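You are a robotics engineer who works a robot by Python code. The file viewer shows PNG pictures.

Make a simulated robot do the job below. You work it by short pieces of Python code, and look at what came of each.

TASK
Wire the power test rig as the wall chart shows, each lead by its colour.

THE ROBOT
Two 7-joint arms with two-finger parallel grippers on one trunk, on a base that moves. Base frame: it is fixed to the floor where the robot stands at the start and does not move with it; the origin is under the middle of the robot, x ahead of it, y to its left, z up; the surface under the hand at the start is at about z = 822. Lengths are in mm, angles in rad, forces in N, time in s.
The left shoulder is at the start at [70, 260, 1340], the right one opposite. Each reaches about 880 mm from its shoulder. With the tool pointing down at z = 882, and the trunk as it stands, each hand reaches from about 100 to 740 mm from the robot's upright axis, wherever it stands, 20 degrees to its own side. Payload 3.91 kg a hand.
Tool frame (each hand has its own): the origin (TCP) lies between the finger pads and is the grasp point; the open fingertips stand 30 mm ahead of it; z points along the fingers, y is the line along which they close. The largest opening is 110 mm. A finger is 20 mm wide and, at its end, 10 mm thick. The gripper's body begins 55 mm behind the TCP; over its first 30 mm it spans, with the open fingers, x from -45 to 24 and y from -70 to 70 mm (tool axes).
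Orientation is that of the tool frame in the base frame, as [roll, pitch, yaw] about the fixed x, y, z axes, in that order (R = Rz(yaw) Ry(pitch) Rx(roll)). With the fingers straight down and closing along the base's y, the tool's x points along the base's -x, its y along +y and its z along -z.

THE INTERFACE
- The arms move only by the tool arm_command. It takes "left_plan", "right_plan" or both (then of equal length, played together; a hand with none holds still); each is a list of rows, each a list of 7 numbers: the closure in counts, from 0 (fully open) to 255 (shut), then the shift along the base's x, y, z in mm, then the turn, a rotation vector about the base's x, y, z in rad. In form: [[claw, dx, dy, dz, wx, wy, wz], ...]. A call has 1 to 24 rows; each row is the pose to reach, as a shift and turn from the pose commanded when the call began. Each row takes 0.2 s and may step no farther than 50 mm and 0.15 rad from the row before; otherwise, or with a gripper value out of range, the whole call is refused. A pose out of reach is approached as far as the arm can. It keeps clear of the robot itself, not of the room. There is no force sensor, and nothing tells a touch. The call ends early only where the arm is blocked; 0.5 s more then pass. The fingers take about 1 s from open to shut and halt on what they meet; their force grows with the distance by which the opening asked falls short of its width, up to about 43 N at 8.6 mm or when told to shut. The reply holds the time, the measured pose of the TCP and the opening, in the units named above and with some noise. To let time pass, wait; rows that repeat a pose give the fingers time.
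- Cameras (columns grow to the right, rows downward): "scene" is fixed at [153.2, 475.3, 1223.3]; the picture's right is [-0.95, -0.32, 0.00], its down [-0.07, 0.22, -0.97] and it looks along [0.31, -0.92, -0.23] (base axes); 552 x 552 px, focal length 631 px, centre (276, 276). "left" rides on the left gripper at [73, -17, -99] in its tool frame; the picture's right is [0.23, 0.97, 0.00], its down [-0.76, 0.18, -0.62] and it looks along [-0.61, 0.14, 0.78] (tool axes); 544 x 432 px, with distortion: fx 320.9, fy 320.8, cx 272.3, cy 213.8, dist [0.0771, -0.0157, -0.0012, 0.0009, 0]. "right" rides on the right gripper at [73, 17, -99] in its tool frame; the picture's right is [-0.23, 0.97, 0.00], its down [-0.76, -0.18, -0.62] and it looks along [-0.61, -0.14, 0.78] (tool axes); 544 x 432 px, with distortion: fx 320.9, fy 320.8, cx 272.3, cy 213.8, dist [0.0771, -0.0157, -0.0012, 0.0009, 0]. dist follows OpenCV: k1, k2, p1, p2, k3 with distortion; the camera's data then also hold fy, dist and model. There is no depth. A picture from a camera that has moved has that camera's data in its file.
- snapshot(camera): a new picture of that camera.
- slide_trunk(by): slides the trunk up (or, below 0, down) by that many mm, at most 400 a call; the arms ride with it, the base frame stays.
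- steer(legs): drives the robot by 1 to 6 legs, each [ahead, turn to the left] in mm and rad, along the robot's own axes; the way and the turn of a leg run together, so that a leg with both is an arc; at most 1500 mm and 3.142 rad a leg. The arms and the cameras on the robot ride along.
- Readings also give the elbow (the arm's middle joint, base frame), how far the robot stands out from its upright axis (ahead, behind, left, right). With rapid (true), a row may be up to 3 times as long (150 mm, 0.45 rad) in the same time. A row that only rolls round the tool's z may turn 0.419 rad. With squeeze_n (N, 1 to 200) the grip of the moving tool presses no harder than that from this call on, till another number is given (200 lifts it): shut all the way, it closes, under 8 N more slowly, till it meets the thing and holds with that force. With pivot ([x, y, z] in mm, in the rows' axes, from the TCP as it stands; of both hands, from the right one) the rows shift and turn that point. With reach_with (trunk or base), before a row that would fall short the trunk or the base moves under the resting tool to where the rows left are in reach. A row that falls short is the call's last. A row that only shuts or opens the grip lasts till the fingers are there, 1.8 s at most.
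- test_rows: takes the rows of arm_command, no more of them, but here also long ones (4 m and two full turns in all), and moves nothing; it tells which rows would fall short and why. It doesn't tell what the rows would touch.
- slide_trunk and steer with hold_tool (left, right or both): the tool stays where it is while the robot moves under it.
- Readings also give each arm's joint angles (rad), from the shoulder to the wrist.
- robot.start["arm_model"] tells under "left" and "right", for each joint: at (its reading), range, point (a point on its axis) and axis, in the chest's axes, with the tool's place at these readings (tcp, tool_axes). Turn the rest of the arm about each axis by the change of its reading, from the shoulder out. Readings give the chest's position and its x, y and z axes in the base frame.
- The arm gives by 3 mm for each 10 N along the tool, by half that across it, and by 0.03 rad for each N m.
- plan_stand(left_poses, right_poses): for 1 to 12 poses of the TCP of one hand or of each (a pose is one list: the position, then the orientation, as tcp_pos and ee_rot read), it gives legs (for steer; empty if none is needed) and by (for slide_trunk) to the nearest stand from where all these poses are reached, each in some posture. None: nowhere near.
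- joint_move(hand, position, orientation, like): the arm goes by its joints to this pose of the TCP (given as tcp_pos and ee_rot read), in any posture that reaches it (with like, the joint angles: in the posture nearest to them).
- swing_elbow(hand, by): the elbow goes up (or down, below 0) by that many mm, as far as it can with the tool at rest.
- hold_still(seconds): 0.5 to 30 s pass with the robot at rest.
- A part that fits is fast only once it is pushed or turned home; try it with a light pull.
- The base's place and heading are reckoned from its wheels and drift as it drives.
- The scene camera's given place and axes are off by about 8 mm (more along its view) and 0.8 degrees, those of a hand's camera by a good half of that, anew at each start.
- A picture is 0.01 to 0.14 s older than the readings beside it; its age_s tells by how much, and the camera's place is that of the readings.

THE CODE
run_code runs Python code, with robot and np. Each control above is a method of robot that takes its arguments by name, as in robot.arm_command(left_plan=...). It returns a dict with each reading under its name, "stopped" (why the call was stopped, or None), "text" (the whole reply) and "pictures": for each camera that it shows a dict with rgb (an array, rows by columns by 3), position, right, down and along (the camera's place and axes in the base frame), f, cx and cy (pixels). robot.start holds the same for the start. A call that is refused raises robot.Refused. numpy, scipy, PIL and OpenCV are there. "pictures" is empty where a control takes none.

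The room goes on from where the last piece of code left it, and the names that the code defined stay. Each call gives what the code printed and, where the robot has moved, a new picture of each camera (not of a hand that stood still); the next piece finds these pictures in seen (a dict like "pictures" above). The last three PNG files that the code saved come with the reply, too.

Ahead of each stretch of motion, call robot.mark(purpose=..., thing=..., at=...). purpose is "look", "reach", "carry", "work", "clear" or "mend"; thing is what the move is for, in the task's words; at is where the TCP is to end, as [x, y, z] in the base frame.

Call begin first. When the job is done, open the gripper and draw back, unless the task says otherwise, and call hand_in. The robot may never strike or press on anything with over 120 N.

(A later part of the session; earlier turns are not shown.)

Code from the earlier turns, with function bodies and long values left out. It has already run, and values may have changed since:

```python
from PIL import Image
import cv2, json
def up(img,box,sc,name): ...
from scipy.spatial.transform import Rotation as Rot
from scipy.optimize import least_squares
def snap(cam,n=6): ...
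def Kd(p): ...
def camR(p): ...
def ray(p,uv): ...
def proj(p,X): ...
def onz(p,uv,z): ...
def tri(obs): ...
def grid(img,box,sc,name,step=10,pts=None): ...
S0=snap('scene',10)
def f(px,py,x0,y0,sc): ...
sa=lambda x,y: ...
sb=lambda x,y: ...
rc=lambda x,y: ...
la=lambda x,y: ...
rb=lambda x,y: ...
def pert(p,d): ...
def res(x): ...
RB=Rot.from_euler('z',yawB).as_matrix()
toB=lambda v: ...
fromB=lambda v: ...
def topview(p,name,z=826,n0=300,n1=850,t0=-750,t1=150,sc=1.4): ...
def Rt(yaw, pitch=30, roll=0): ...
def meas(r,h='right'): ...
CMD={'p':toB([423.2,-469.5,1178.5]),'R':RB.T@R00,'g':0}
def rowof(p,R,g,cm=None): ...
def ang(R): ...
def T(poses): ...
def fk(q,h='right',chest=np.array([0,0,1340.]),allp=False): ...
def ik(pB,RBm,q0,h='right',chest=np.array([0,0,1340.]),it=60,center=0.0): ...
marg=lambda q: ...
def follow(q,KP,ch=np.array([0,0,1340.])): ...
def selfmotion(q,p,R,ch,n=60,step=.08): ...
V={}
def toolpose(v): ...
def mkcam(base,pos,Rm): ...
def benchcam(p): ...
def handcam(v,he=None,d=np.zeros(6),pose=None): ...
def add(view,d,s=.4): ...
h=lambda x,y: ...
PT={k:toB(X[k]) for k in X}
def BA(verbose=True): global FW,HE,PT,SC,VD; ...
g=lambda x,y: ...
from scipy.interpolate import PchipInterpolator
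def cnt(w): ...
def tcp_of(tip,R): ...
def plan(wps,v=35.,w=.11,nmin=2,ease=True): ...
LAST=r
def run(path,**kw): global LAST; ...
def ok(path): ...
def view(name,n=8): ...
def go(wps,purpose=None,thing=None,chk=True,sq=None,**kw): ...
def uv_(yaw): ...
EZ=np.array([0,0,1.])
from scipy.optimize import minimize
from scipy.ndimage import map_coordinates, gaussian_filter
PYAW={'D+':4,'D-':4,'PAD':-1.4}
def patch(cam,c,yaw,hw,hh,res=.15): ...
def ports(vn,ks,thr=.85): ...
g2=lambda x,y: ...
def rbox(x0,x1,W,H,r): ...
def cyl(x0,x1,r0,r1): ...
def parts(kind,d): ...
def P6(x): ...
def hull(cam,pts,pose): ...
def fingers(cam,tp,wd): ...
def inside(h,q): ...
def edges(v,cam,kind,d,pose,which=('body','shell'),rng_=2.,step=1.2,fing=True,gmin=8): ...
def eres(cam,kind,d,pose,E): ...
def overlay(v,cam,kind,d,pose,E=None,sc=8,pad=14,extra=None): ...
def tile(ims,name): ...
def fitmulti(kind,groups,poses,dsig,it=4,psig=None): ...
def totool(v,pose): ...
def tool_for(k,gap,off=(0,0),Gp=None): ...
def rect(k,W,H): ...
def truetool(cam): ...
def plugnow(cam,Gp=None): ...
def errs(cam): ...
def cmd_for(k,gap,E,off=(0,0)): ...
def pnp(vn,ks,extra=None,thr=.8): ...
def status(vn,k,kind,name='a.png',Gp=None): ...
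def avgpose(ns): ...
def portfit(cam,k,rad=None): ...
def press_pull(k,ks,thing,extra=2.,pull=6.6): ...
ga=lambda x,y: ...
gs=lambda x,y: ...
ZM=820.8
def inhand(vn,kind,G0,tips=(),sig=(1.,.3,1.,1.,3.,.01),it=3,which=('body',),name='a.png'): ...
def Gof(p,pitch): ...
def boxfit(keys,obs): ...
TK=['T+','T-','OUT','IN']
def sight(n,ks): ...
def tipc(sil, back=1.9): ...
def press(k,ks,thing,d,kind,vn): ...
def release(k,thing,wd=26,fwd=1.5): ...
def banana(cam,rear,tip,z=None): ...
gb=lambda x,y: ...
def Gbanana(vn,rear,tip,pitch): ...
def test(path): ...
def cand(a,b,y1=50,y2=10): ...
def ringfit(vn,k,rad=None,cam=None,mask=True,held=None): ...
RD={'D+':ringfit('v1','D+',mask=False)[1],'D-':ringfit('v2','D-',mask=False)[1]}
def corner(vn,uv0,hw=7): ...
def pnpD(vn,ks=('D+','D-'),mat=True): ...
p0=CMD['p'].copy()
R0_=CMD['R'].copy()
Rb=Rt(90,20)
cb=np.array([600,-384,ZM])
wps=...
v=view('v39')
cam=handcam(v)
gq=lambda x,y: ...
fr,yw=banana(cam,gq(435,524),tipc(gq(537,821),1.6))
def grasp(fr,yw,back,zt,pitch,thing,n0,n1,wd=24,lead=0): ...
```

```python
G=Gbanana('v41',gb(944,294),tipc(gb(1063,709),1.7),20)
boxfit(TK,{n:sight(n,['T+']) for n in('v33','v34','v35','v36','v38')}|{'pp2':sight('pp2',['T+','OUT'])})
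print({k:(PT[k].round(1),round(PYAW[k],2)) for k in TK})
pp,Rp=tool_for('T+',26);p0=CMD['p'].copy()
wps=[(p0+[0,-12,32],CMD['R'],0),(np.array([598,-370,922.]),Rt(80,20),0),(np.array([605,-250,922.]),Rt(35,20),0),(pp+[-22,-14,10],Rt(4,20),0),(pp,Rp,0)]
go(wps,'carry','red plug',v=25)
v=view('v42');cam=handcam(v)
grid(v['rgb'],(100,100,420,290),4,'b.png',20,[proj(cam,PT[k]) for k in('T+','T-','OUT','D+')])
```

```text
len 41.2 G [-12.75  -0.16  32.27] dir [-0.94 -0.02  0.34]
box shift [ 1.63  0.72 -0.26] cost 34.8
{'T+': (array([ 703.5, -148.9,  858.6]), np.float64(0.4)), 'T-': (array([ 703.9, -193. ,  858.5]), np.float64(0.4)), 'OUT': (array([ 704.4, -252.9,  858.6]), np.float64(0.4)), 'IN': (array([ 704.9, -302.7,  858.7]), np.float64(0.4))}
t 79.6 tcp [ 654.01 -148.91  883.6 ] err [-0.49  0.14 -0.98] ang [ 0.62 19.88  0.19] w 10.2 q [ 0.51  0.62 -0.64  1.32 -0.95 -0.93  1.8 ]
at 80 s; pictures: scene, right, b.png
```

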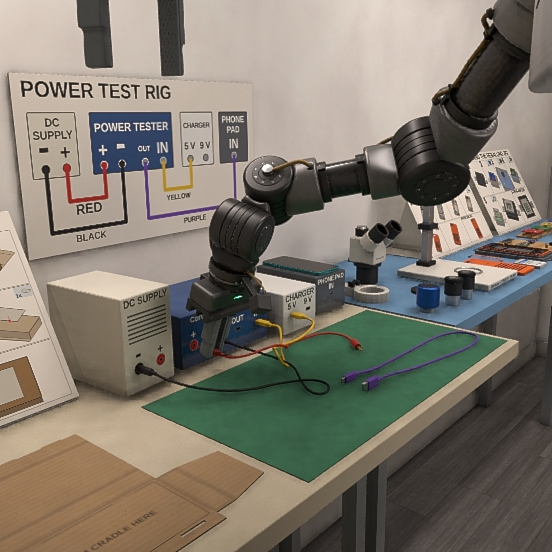

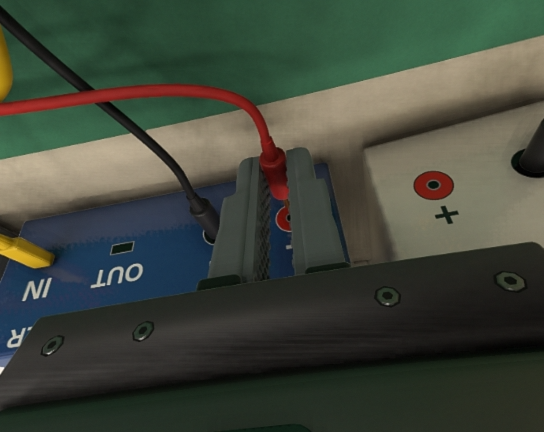

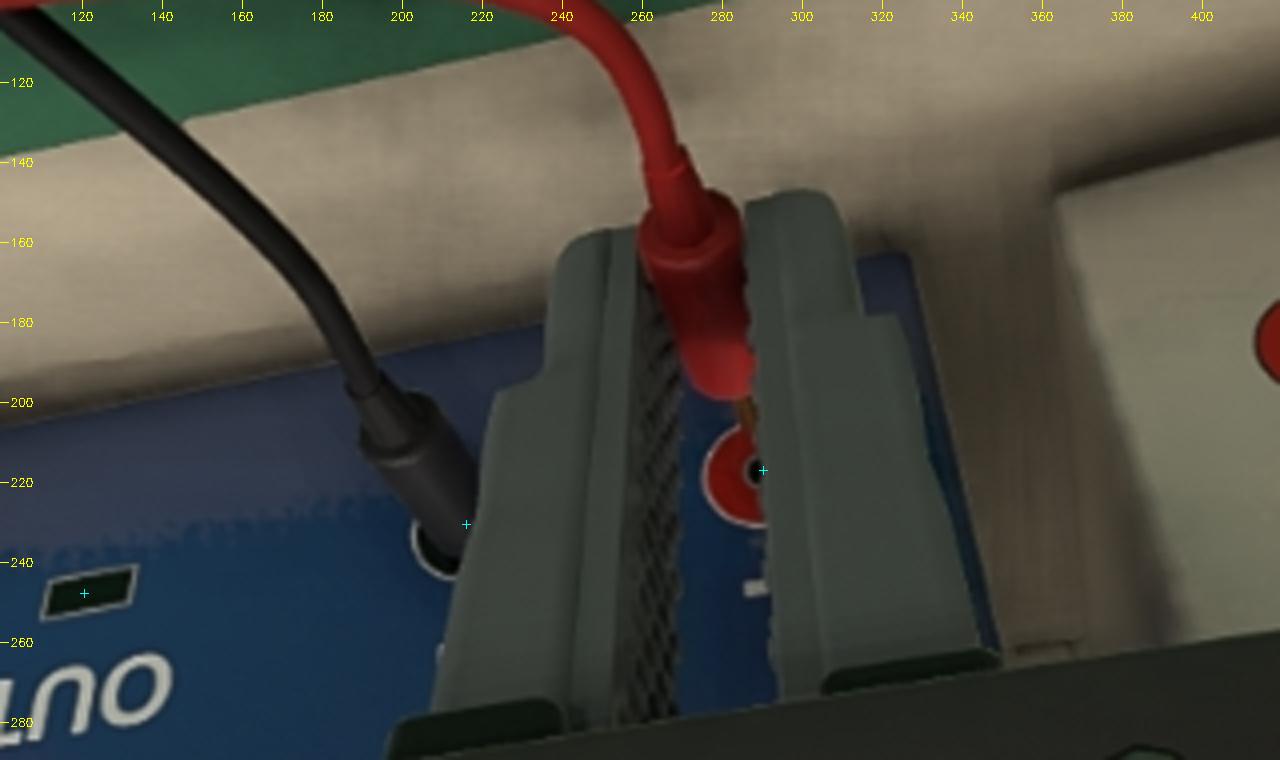

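```python
uvr,RD['T+']=ringfit('v28','T+',mask=False);print(uvr,portfit(handcam(V['v28']),'T+')[0])
def pnpT(vn,ring=True):
    ex={'T+':ringfit(vn,'T+',RD['T+'],held='B')[0]} if ring else {}
    c=pnp(vn,['OUT'],extra=ex);print('D+',portfit(c,'D+'));return c
cam=pnpT('v42');status('v42','T+','B')
S=snap('scene',8);pn=plugnow(cam);grid(S['rgb'],(175,320,245,370),14,'c.png',10,[proj(SC,pn[0]+16.2*pn[1][:,0]),proj(SC,PT['T+'])])
```

```text
v28 T+ n 72 c [-0.04 -2.44] r 8.39 rms 0.08
[372.24 170.92] [372.23 170.8 ]
v42 T+ n 22 c [0.54 0.22] r 8.39 rms 0.06
pnp [-0.28 -0.48  0.02 -0.07  0.    0.  ] [-0.  -0.1 -0.   0.1]
D+ (array([432.79, 184.64]), array([ 0.13, -1.03]), np.float64(0.9797611236572266))
tool err [-0.31 -0.48 -0.97] tip-port [-10.1   -0.28  -0.95] gap 26.3 plug ypr [0.2  0.03 0.12]
at 80 s; pictures: a.png, c.png
```

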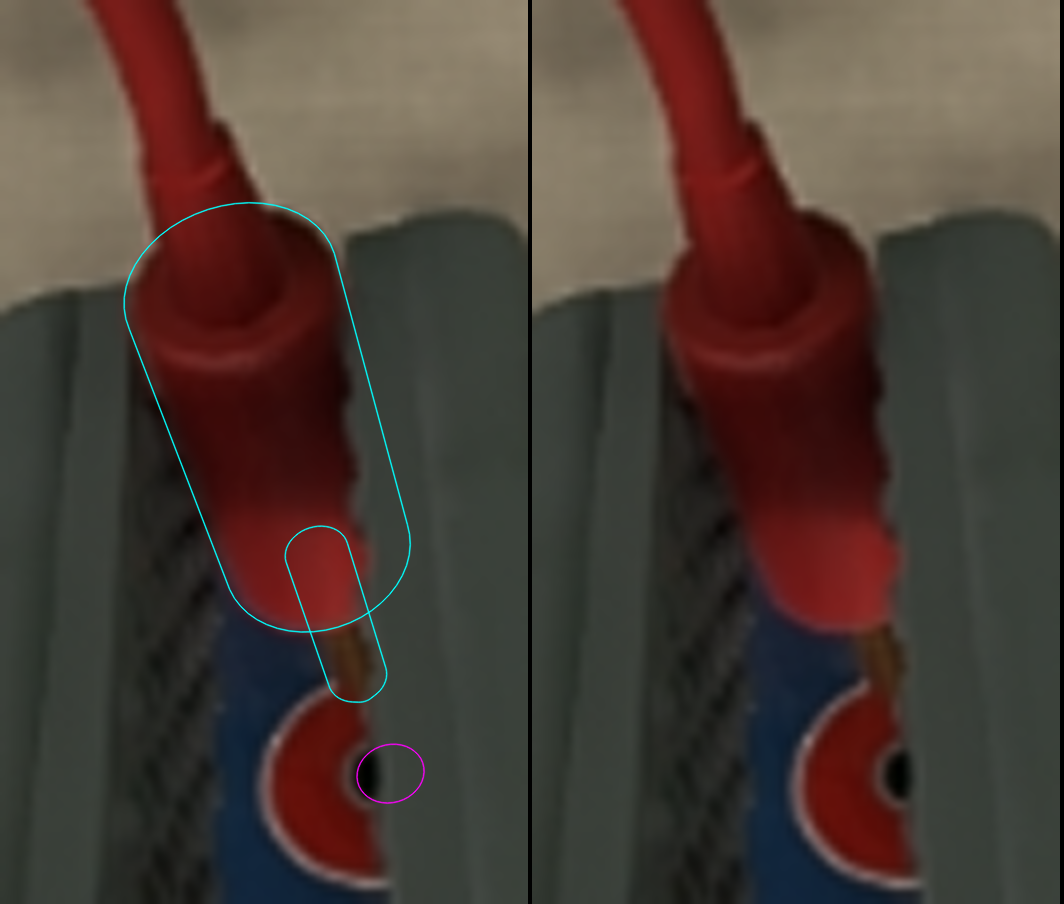

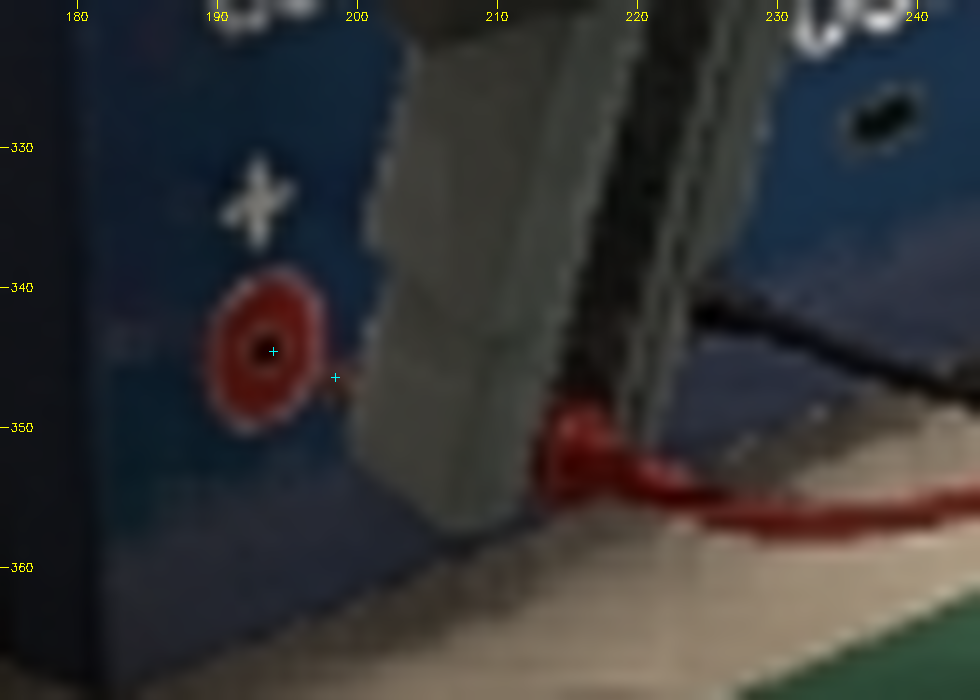

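```python
PT0={'T+':np.array([701.34,-148.27,858.57]),'T-':np.array([701.3,-192.43,858.55]),'OUT':np.array([701.19,-252.28,858.55]),'IN':np.array([701.15,-302.07,858.65]),'D+':np.array([697.54,-74.41,858.62]),'D-':np.array([694.01,-30.61,858.63]),'PAD':PT['PAD'].copy()}
def sshift(S,uv,hw=9):
    x,y=np.round(uv).astype(int);A=S0['rgb'].astype(np.float32).mean(2);B=S['rgb'].astype(np.float32).mean(2)
    yy,xx=np.mgrid[y-hw:y+hw+1,x-hw:x+hw+1];a=A[yy,xx];a=a-gaussian_filter(a,3);a/=np.linalg.norm(a)
    def c(d):
        b=map_coordinates(B,[yy+d[1],xx+d[0]],order=3);b=b-gaussian_filter(b,3);return -(a*b).sum()/np.linalg.norm(b)
    s=minimize(c,[0,0],method='Nelder-Mead',options=dict(initial_simplex=[[0,0],[-1,0],[0,-1]],xatol=.01));return s.x,-s.fun
for k,hw in(('T+',6),('OUT',5),('D+',7),('PAD',7)):
    uv=proj(SC,PT0[k]);print(k,sshift(S,uv,hw),'per mm n',proj(SC,PT0[k]+[1,0,0])-uv,'t',proj(SC,PT0[k]+[0,1,0])-uv)
print('chart',sshift(S,(60,130)),'mat',sshift(S,(143,407),6))
def joint(vn,tob,fixed,S=None,sks=()):
    v=V[vn];c=np.mean([PT0[k] for k in TK],0)
    so={k:proj(SC,PT0[k])+sshift(S,proj(SC,PT0[k]),6)[0] for k in sks}
    def mv(x,k): return c+Rot.from_euler('z',x[2],degrees=True).apply(PT0[k]-c)+[x[0],x[1],0]
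    def res(x):
        cm=handcam(v,d=x[3:]);r=[(x[:3]-[3,0,.5])/[2,1.5,.7],x[3:]/[.6,.6,.6,.002,.002,.002]]
        r+=[(proj(cm,mv(x,k))-uv)/.2 for k,uv in tob.items()]+[(proj(cm,PT[k])-uv)/.4 for k,uv in fixed.items()]+[(proj(SC,mv(x,k))-uv)/.15 for k,uv in so.items()]
        return np.concatenate(r)
    s=least_squares(res,np.zeros(9),x_scale='jac');print('tester',s.x[:3],'cam',s.x[3:6],'cost',round(s.cost,1))
    PT.update({k:mv(s.x,k) for k in TK});PYAW.update({k:-.1+s.x[2] for k in TK});VD[vn]=handcam(v,d=s.x[3:]);return VD[vn]
cam=joint('v42',{'OUT':portfit(cam,'OUT')[0],'T+':ringfit('v42','T+',RD['T+'],held='B')[0]},{'D+':portfit(cam,'D+')[0]},S,('T+','OUT'))
status('v42','T+','B')
```

```text
T+ (array([-1.27, -0.72]), np.float64(0.8093238472938538)) per mm n [-0.42 -0.13] t [-0.46  0.17]
OUT (array([-1.53, -0.54]), np.float64(0.8603353500366211)) per mm n [-0.42 -0.12] t [-0.4   0.15]
D+ (array([-0.  ,  0.01]), np.float64(0.9987378716468811)) per mm n [-0.42 -0.15] t [-0.51  0.19]
PAD (array([-0.  ,  0.01]), np.float64(0.9994829893112183)) per mm n [-0.39 -0.08] t [-0.28  0.1 ]
chart (array([0., 0.]), np.float64(0.9998964667320251)) mat (array([-0.02,  0.01]), np.float64(0.9953973889350891))
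v42 T+ n 22 c [0.54 0.22] r 8.39 rms 0.06
tester [ 3.84 -0.5   0.21] cam [ 0.41 -0.32  0.37] cost 1.6
tool err [ 0.37 -0.32 -0.63] tip-port [-10.85  -0.25  -0.6 ] gap 27.04 plug ypr [0.46 0.05 0.23]
at 80 s; pictures: a.png
```

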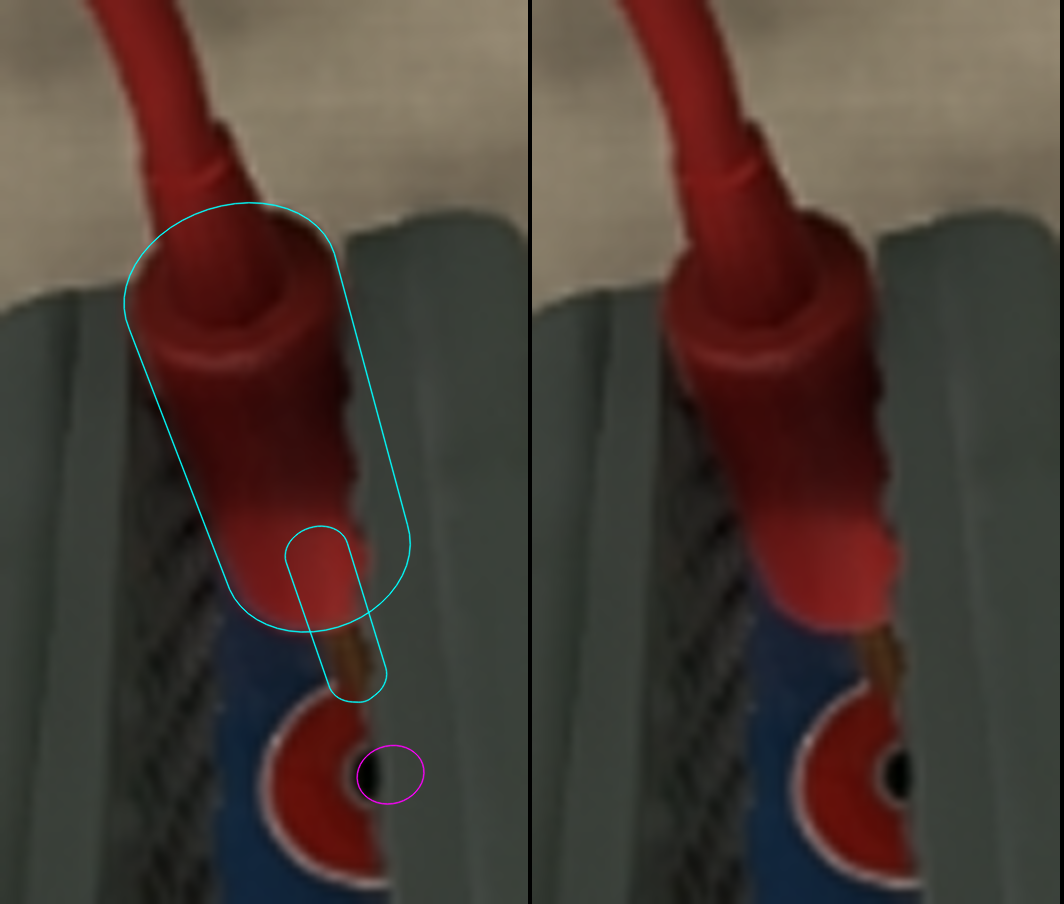

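```python
E=errs(VD['v42']);E=(E[0],np.eye(3))
pp,Rp=cmd_for('T+',18.3,E,off=(0,.1))
go([(pp,Rp,0)],'carry','red plug',v=4)
def pnpT(vn,ring=True):
    ex={'T+':ringfit(vn,'T+',RD['T+'],held='B')[0]} if ring else {}
    return pnp(vn,['OUT','D+'],extra=ex)
v=view('v43');cam=pnpT('v43',False);status('v43','T+','B')
```

```text
t 80.7 tcp [ 663.   -148.87  885.2 ] err [-0.27 -0.5  -0.11] ang [ 0.11 19.94  0.19] w 10.2 q [ 0.53  0.61 -0.64  1.28 -0.94 -0.93  1.78]
pnp [-0.56 -0.52 -0.28  0.02  0.02 -0.06] [-0.1 -0.1  0.   0. ]
tool err [ 0.37 -0.91 -0.59] tip-port [-2.06 -0.55  0.2 ] gap 18.26 plug ypr [-0.05  0.09  0.18]
at 81 s; pictures: scene, right, a.png
```

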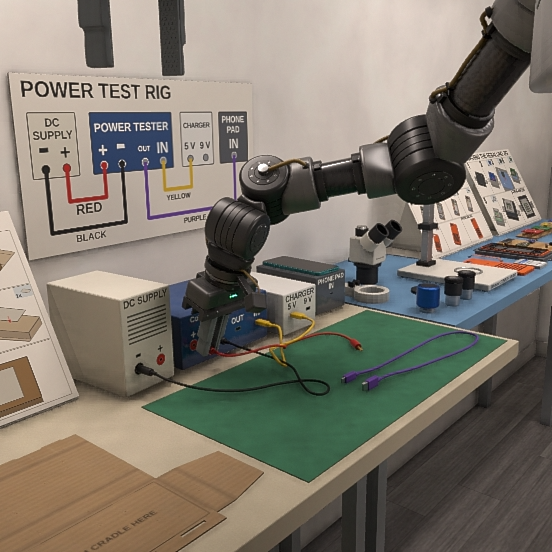

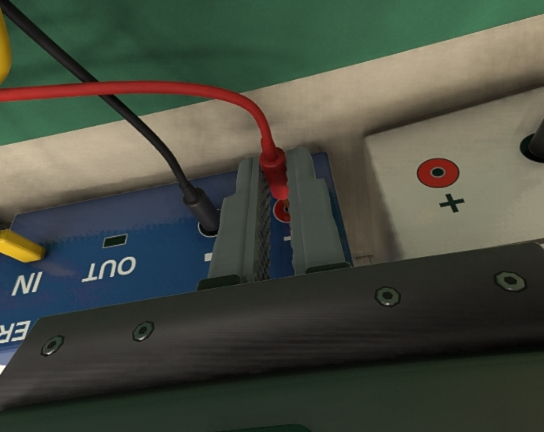

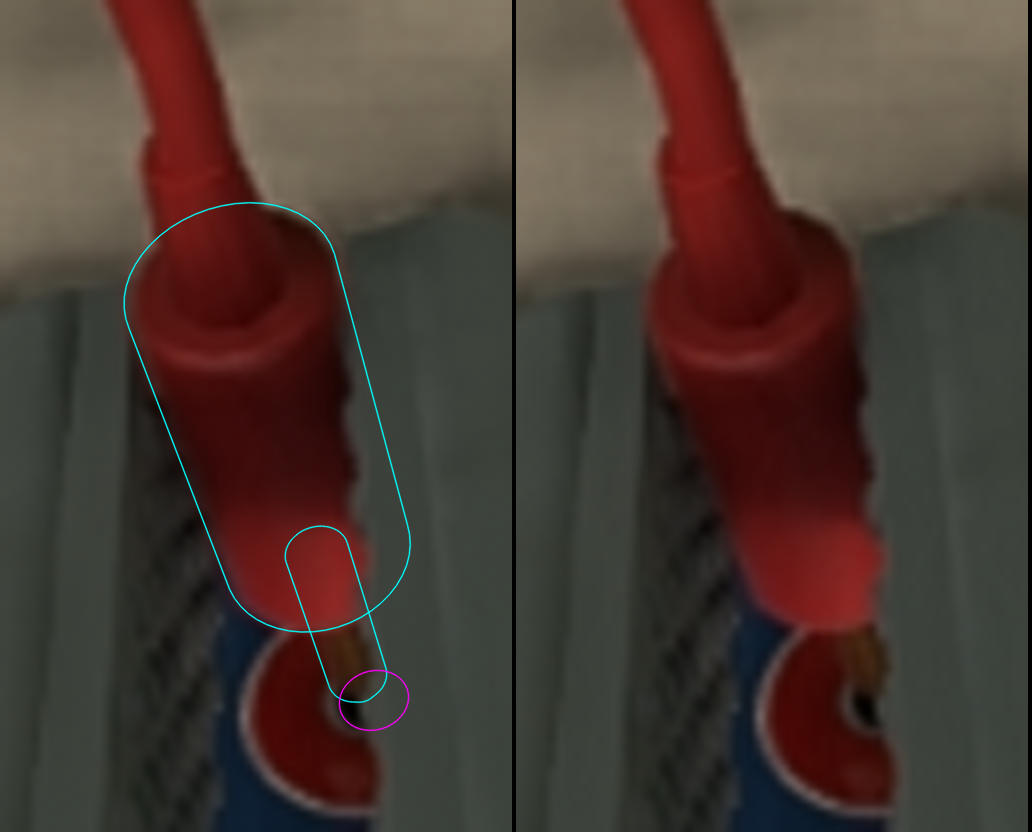

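```python
u,w=uv_(PYAW['T+']);p0=CMD['p'].copy()
robot.mark(purpose='work',thing='red plug',at=list(map(float,fromB(p0+u*23))))
run([(p0+u*a+w*.45,CMD['R'],255) for a in(1,3.5,6.5,9)])
v=view('v44',4);cam=pnpT('v44',False);status('v44','T+','B')
gap=-(plugnow(cam)[0]-PT['T+'])@u
if gap<12:
    go([(CMD['p']+u*(gap+5.5),CMD['R'],0)],'work','red plug',v=3)
    v=view('v45',5);cam=pnp('v45',['OUT']);status('v45','T+','B',name='b.png');print(portfit(cam,'OUT')[0],portfit(cam,'D+'))
```

```text
t 82.0 tcp [ 670.4  -148.58  886.1 ] err [-1.88 -0.68  0.79] ang [ 0.03 19.88  0.14] w 10.2 q [ 0.55  0.6  -0.64  1.25 -0.94 -0.92  1.76]
pnp [-0.58 -0.16  0.08  0.02  0.01 -0.04] [-0.1 -0.   0.   0. ]
tool err [-1.79 -1.02  0.15] tip-port [ 4.72 -0.25  0.85] gap 11.48 plug ypr [-0.07 -0.04  0.09]
t 83.6 tcp [ 683.98 -147.93  885.6 ] err [-5.27 -0.07  0.29] ang [ 0.14 19.54 -0.03] w 10.2 q [ 0.59  0.58 -0.65  1.17 -0.92 -0.89  1.71]
pnp [-1.3  -1.62  0.28 -0.05  0.02 -0.11] [-0.2 -0. ]
tool err [-6.17 -1.48 -0.42] tip-port [17.18 -0.8   0.08] gap -0.98 plug ypr [-0.1  -0.34 -0.07]
[ 92.3  224.05] (array([442.94, 143.79]), array([-1.46, -1.47]), np.float64(0.9672363996505737))
at 84 s; pictures: scene, right, a.png, b.png
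```

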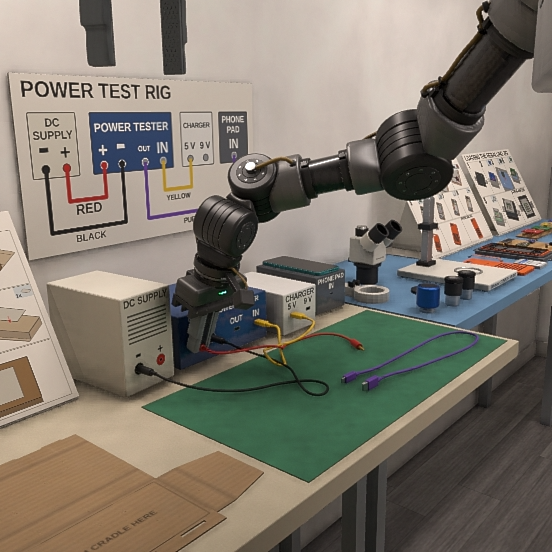

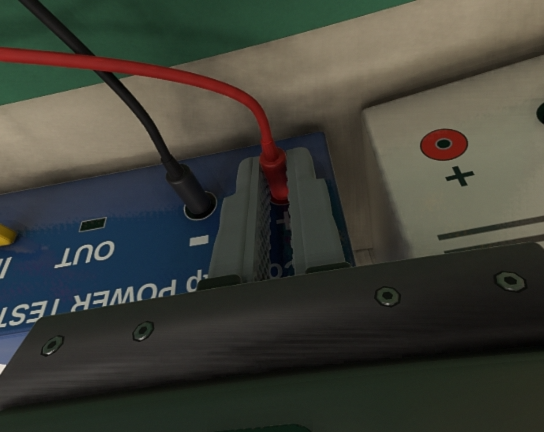

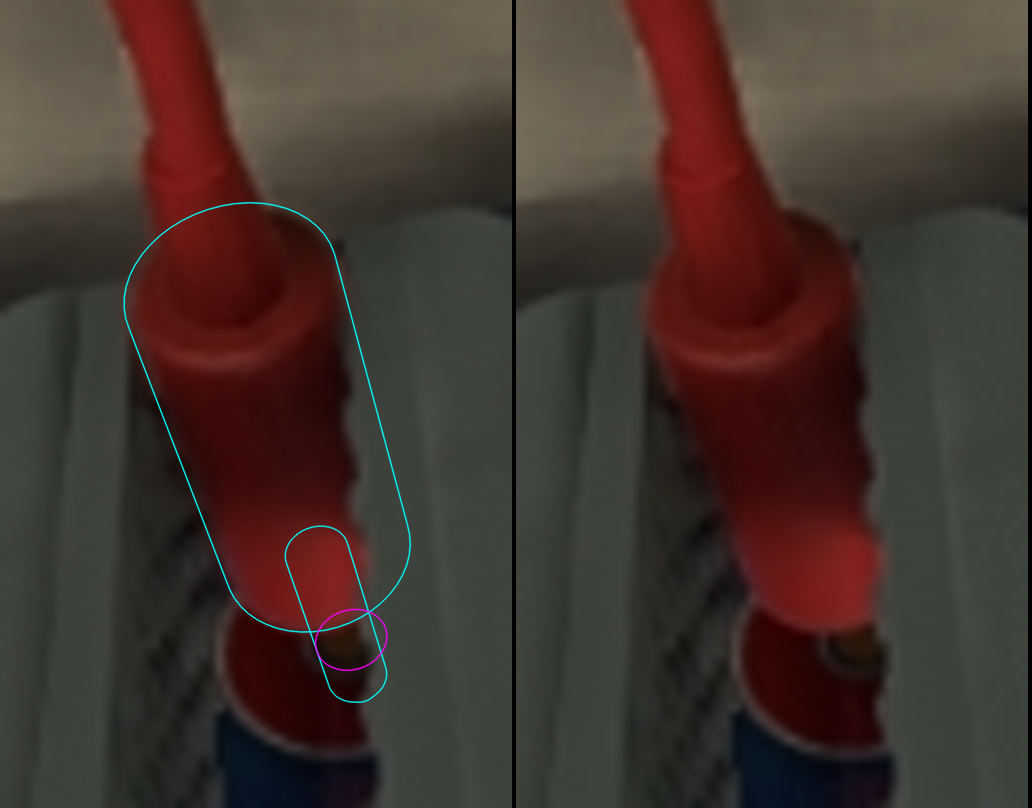

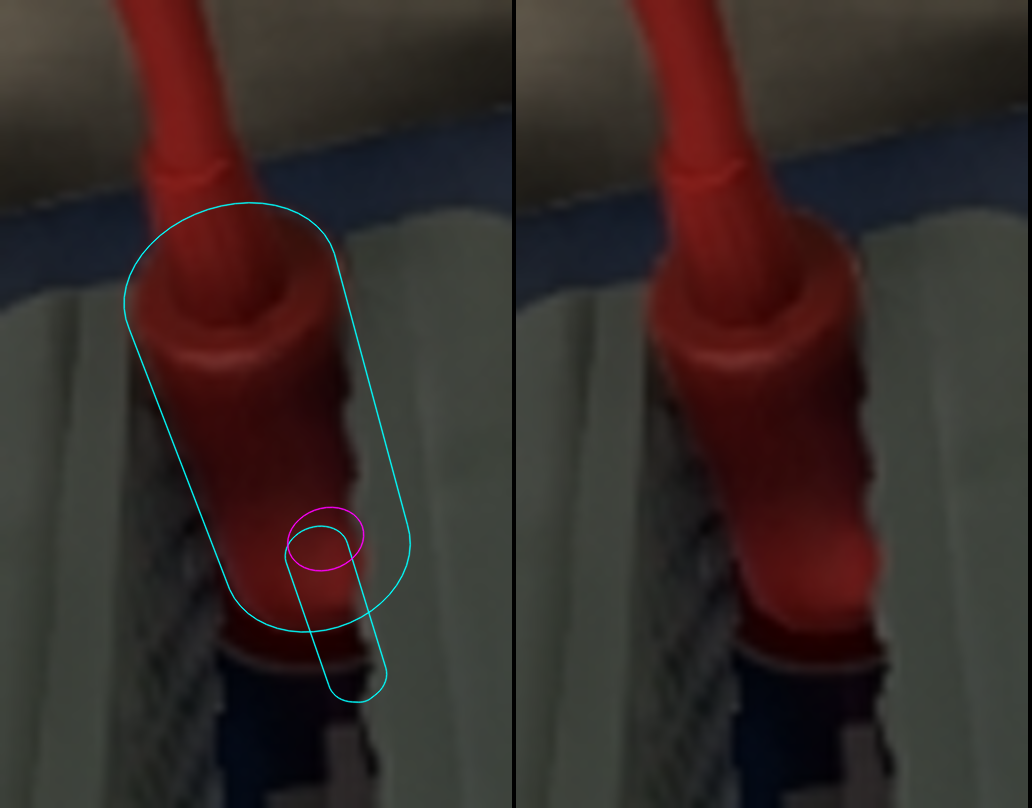

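```python
press_pull('T+',['OUT'],'red plug',extra=1.5,pull=7.2)
tile([cv2.resize(V[n]['rgb'][150:230,170:330],None,fx=4,fy=4,interpolation=cv2.INTER_CUBIC) for n in('pp1','pp2')],'a.png')
S=snap('scene',8);grid(S['rgb'],(250,295,410,405),7,'b.png',10)
topview(mkcam(S,fromB(SC['position']),RB@camR(SC)),'c.png',z=826,n0=400,n1=700,t0=-600,t1=-100,sc=2.5);
```

```text
t 84.1 tcp [ 687.33 -147.17  886.6 ] err [-3.42  0.69  1.29] ang [ 0.16 19.25  0.03] w 10.2 q [ 0.59  0.58 -0.65  1.16 -0.92 -0.89  1.71]
t 84.8 tcp [ 686.92 -147.23  886.2 ] err [3.37 0.65 0.89] ang [ 0.2  20.11  0.3 ] w 10.2 q [ 0.58  0.59 -0.65  1.19 -0.91 -0.9   1.72]
px per mm of advance [[-1.4 -0.9]]
press [[-1.27 -0.85]]
pull [[-13.62   1.84]]
at 85 s; pictures: scene, left, a.png, b.png, c.png
```

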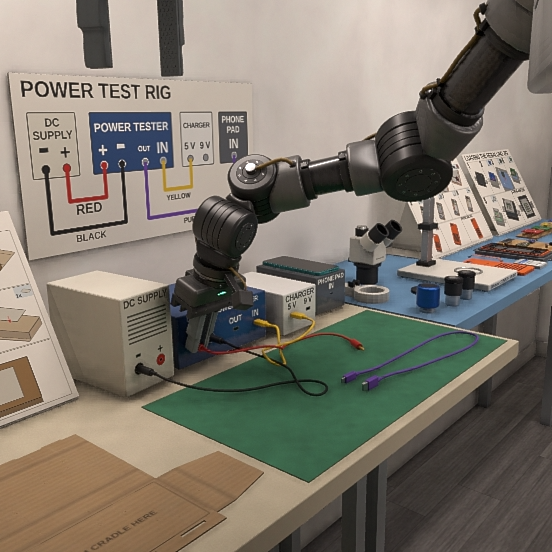

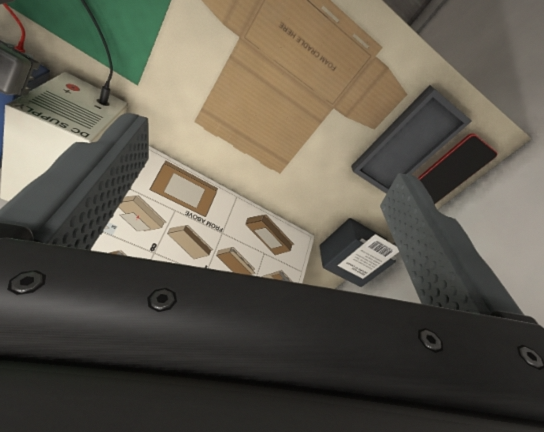

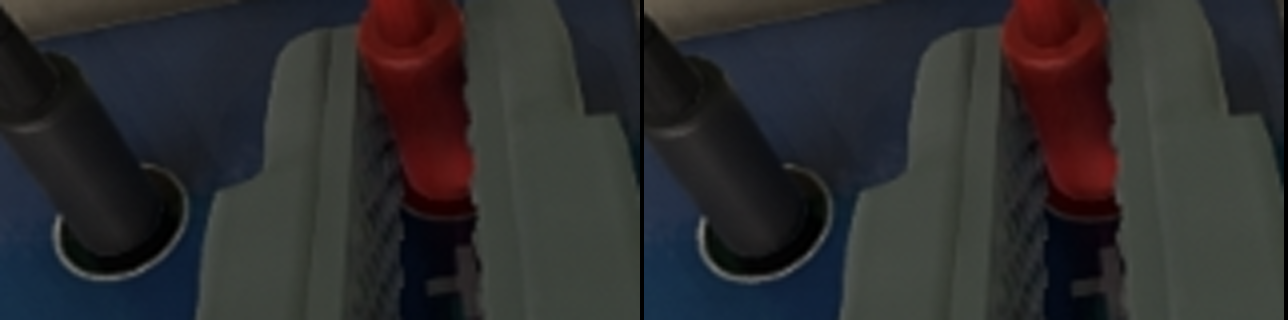

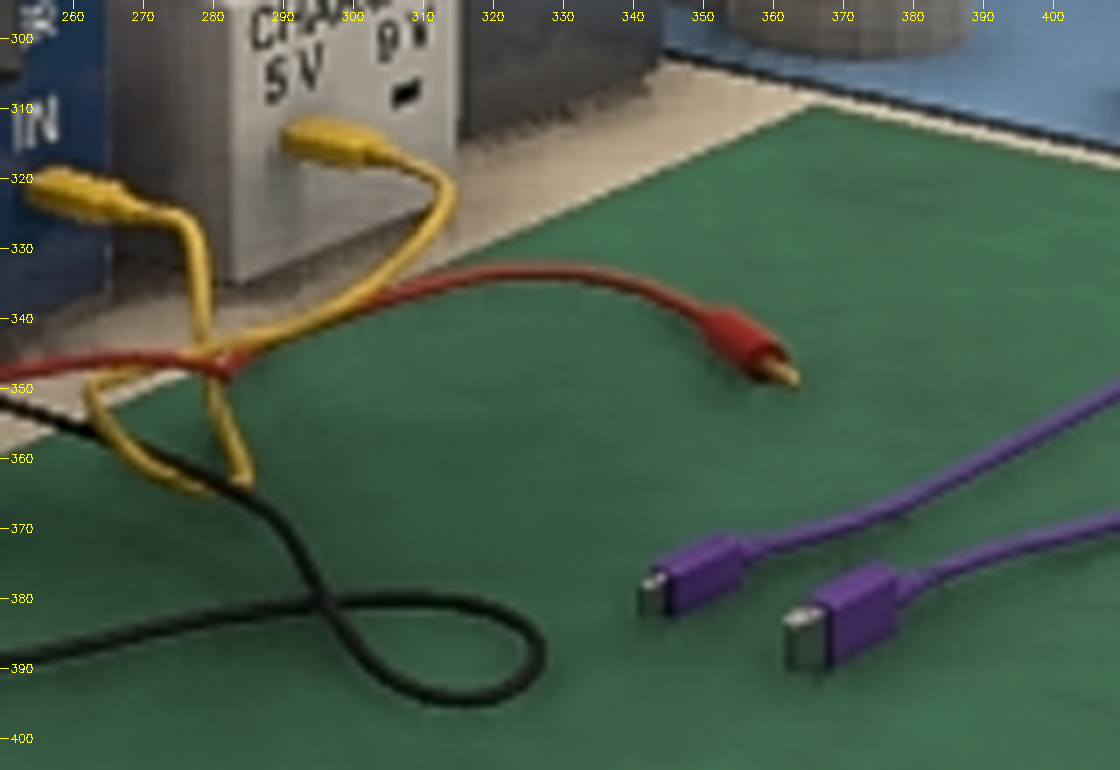

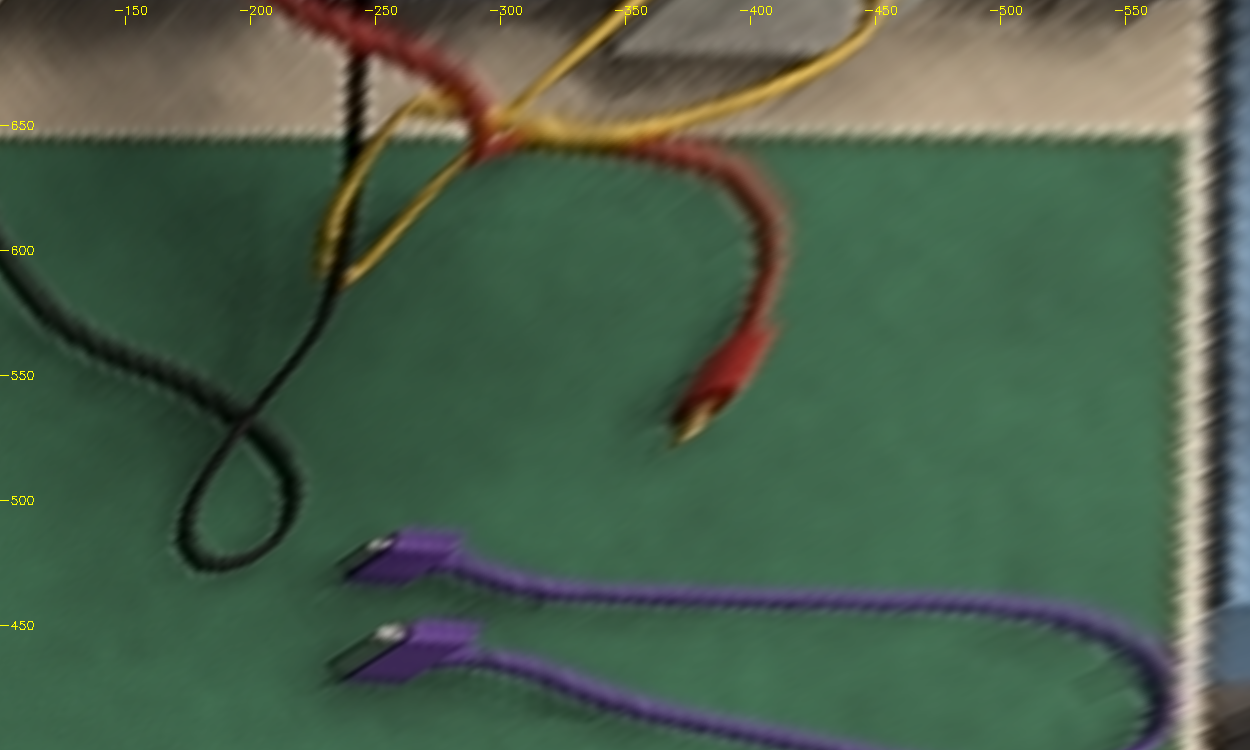

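```python
fr,yw=banana(SC,gs(717,324),gs(797,383))
p0=CMD['p'].copy();R0_=CMD['R'].copy()
Rb=Rt(yw,28);u,w=uv_(yw);cb=np.r_[fr[:2],ZM]-12.5*u
wps=[(p0+[-9,0,26],R0_,26),(np.array([625,-200,940.]),Rt(25,21),26),(np.array([570,-330,940.]),Rt(90,24),26),(tcp_of(cb+EZ*60,Rb),Rt(yw-12,27),26),(tcp_of(cb+EZ*32,Rb),Rb,26)]
print(test(plan(wps,v=35)))
print(test(plan(wps+[(tcp_of(cb+EZ*5,Rb),Rb,26)],v=35)))
```

```text
len 45.0 yaw 149.3 front [ 538.45 -381.39  826.7 ]
(13, 'every row is in reach')
(13, 'every row is in reach')
at 85 s; pictures: scene
```

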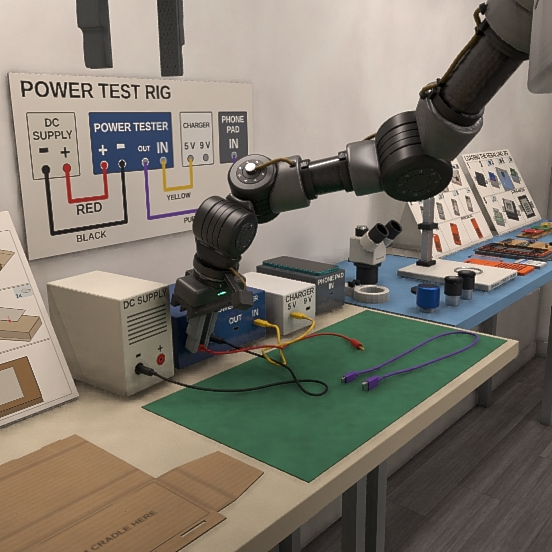

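```python
def plan(wps,v=35.,w=.11,nmin=2,ease=True):
    P=np.array([CMD['p']]+[x[0] for x in wps]);Rs=[CMD['R']]+[x[1] for x in wps]
    G_=np.array([CMD['g']]+[cnt(x[2]) for x in wps])
    rv=np.array([Rot.from_matrix(R@Rs[0].T).as_rotvec() for R in Rs])
    seg=np.maximum(np.maximum(np.linalg.norm(np.diff(P,axis=0),axis=1)/v,np.linalg.norm(np.diff(rv,axis=0),axis=1)/w),.3)
    s=np.r_[0,np.cumsum(seg)];A=np.c_[P,rv,G_]
    F=PchipInterpolator(s,A) if len(s)>2 else (lambda u:A[0]+np.outer(u/s[-1],A[1]-A[0]))
    def make(n,ez):
        u=np.linspace(0,1,n+1);u=(1-ez)*u+ez*(1-np.cos(np.pi*u))/2;Z=F(u*s[-1])
        RR=Rot.from_rotvec(Z[:,3:6]);st=(RR[1:]*RR[:-1].inv()).magnitude().max()
        return Z,np.linalg.norm(np.diff(Z[:,:3],axis=0),axis=1).max()<min(49,v*1.35) and st<.148
    for n in range(max(nmin,int(np.ceil(s[-1]))),80):
        Z,good=make(n,.5)
        if good:break
    if n>24:
        for ez in(.3,.15,0):
            Z2,good=make(24,ez)
            if good: Z=Z2;break
    return [(z[:3],Rot.from_rotvec(z[3:6]).as_matrix()@Rs[0],float(np.clip(z[6],0,255))) for z in Z[1:]]
print(len(plan(wps,v=38)))
release('T+','red plug',fwd=2.5)
go(wps,'reach','red plug',v=38)
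v=view('v46');cam=handcam(v)
grid(v['rgb'],(200,40,400,200),6,'a.png',10)
```

```text
24
t 85.5 tcp [ 684.85 -148.24  884.6 ] err [-1.2  -0.37 -0.71] ang [ 0.22 19.71  0.02] w 25.6 q [ 0.58  0.58 -0.65  1.18 -0.92 -0.9   1.71]
t 90.9 tcp [ 560.66 -393.7   879.1 ] err [-0.65  1.27 -0.19] ang [149.2   27.96   0.13] w 25.6 q [ 1.    0.74 -2.1   0.44 -1.12  0.89 -0.88]
at 91 s; pictures: scene, right, a.png
```

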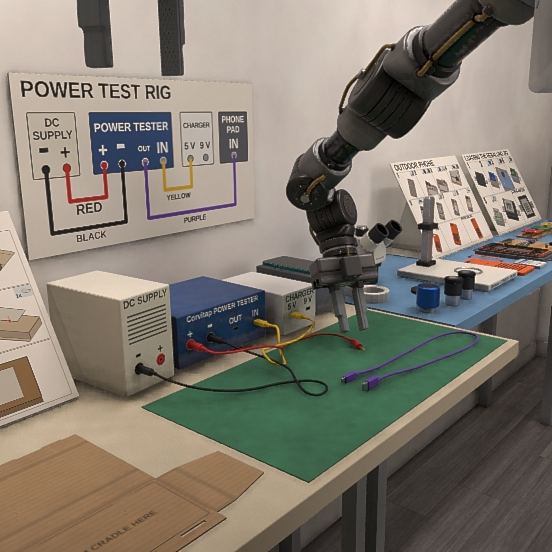

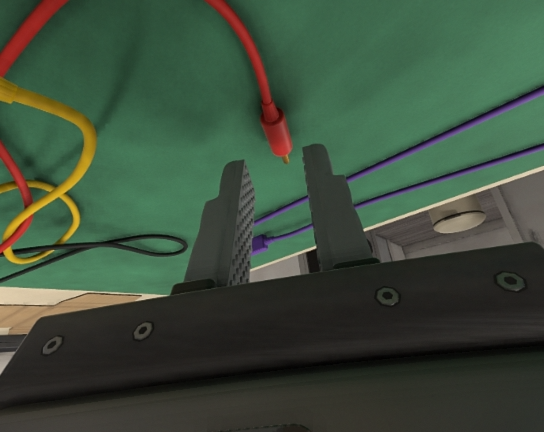

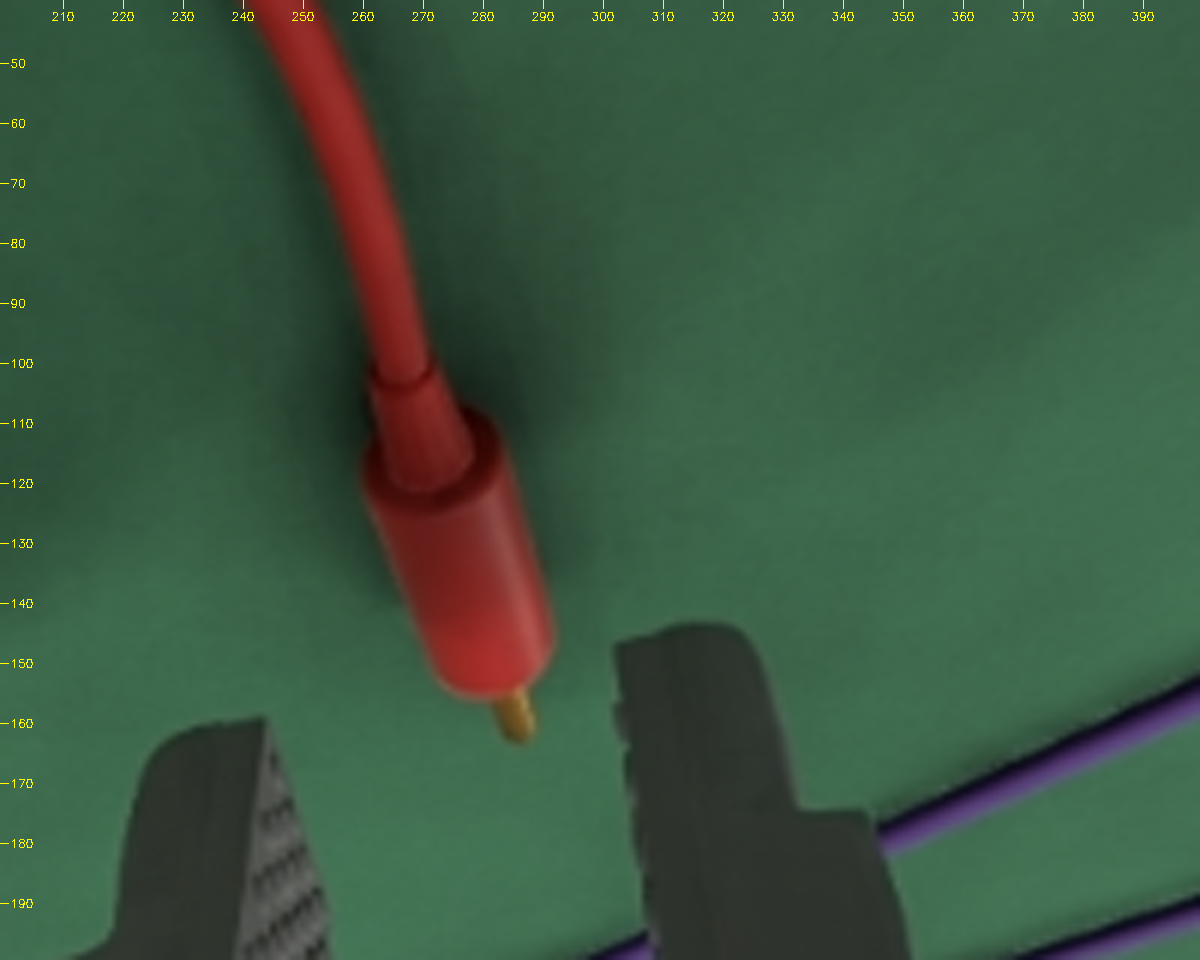

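```python
print('cam',cam['position'])
fr,yw=banana(cam,gq(433,460),tipc(gq(521,745),1.6))
grasp(fr,yw,12.5,5.9,28,'red plug','v47','v48',wd=24.5,lead=0)
print(LAST['chest position'])
```

```text
cam [ 652.6  -465.98  932.18]
len 41.8 yaw 149.3 front [ 532.63 -378.74  826.7 ]
t 91.9 tcp [ 555.68 -392.19  854.3 ] err [0.19 0.1  1.11] ang [149.03  28.13   0.13] w 25.6 q [ 0.95  0.7  -2.18  0.38 -0.99  0.98 -0.79]
t 92.7 tcp [ 555.57 -391.92  853.9 ] err [0.08 0.38 0.71] ang [149.54  27.96   0.13] w 10.4 q [ 0.95  0.69 -2.19  0.38 -0.98  0.98 -0.79]
[array([0.47, 0.45, 1.12]), array([0.85, 0.54, 0.57])]
[0.5, 0.5, 1419.6]
at 93 s; pictures: scene, right, b.png
```

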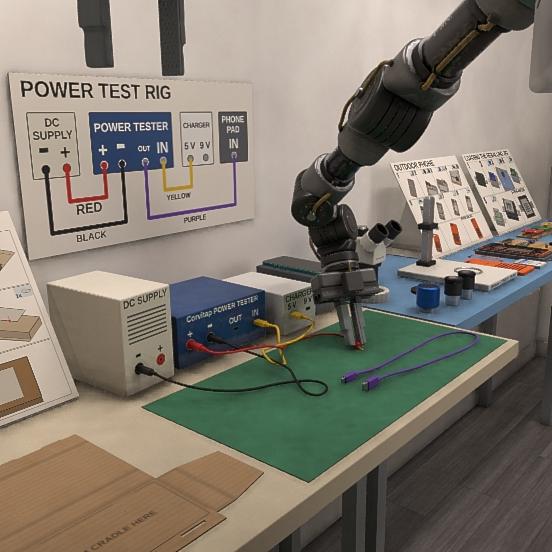

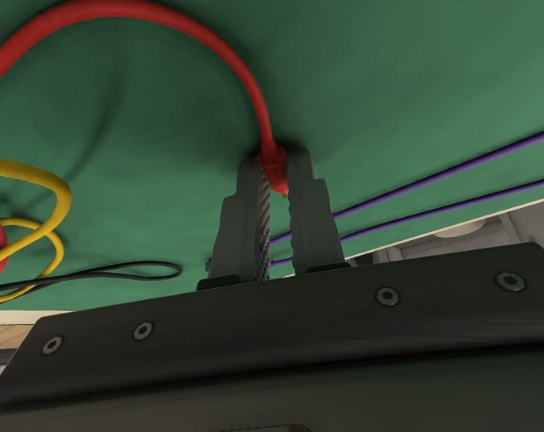

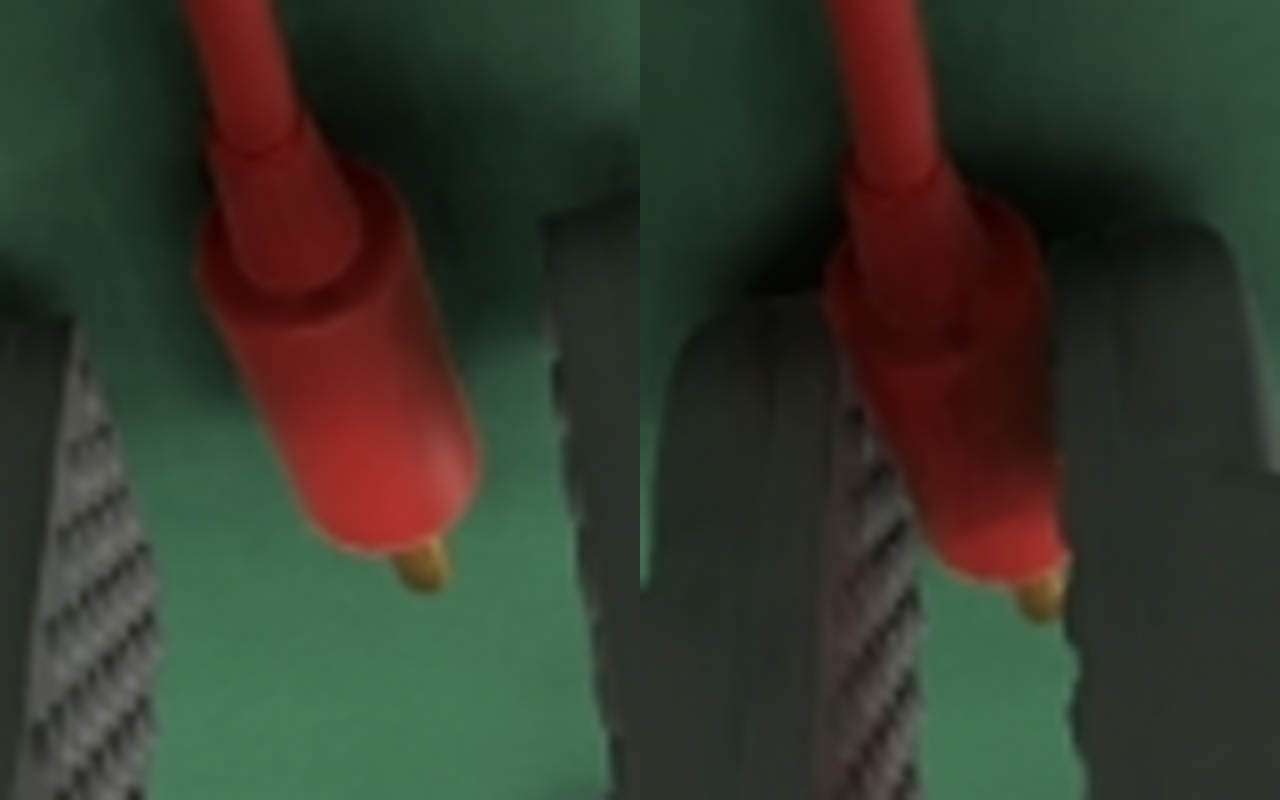

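```python
v=view('v48b',6);V['v48b']['tp']=toolpose(V['v48'])
print(np.abs(v['rgb'].astype(int)-V['v48']['rgb']).mean())
V['v48']['tp']=toolpose(V['v48'])
G=Gbanana('v48',gb(935,279),tipc(gb(1048,625),1.7),28)
pp,Rp=tool_for('D+',26);p0=CMD['p'].copy()
wps=[(p0+[0,2,40],Rt(146,28),0),(np.array([545,-320,955.]),Rt(105,28),0),(np.array([535,-170,955.]),Rt(45,28),0),(np.array([580,-88,910.]),Rt(10,28),0),(pp+[-14,-2,2],Rp,0),(pp,Rp,0)]
print(len(plan(wps,v=32)),test(plan(wps,v=32)))
go(wps,'carry','red plug',v=32)
v=view('v49');cam=handcam(v)
grid(v['rgb'],(100,60,460,290),3.5,'b.png',20,[proj(cam,PT[k]) for k in('T+','D-','D+','matFL')])
```

```text
0.3570757874909223
len 41.6 G [-10.94  -0.49  36.44] dir [-0.88 -0.02  0.47]
24 (24, 'every row is in reach')
t 98.0 tcp [646.27 -78.46 886.4 ] err [ 1.33 -0.03  0.73] ang [ 4.69 27.9   0.03] w 10.4 q [ 0.67  0.62 -1.08  1.4  -0.71 -0.94  1.93]
at 98 s; pictures: scene, right, b.png
```

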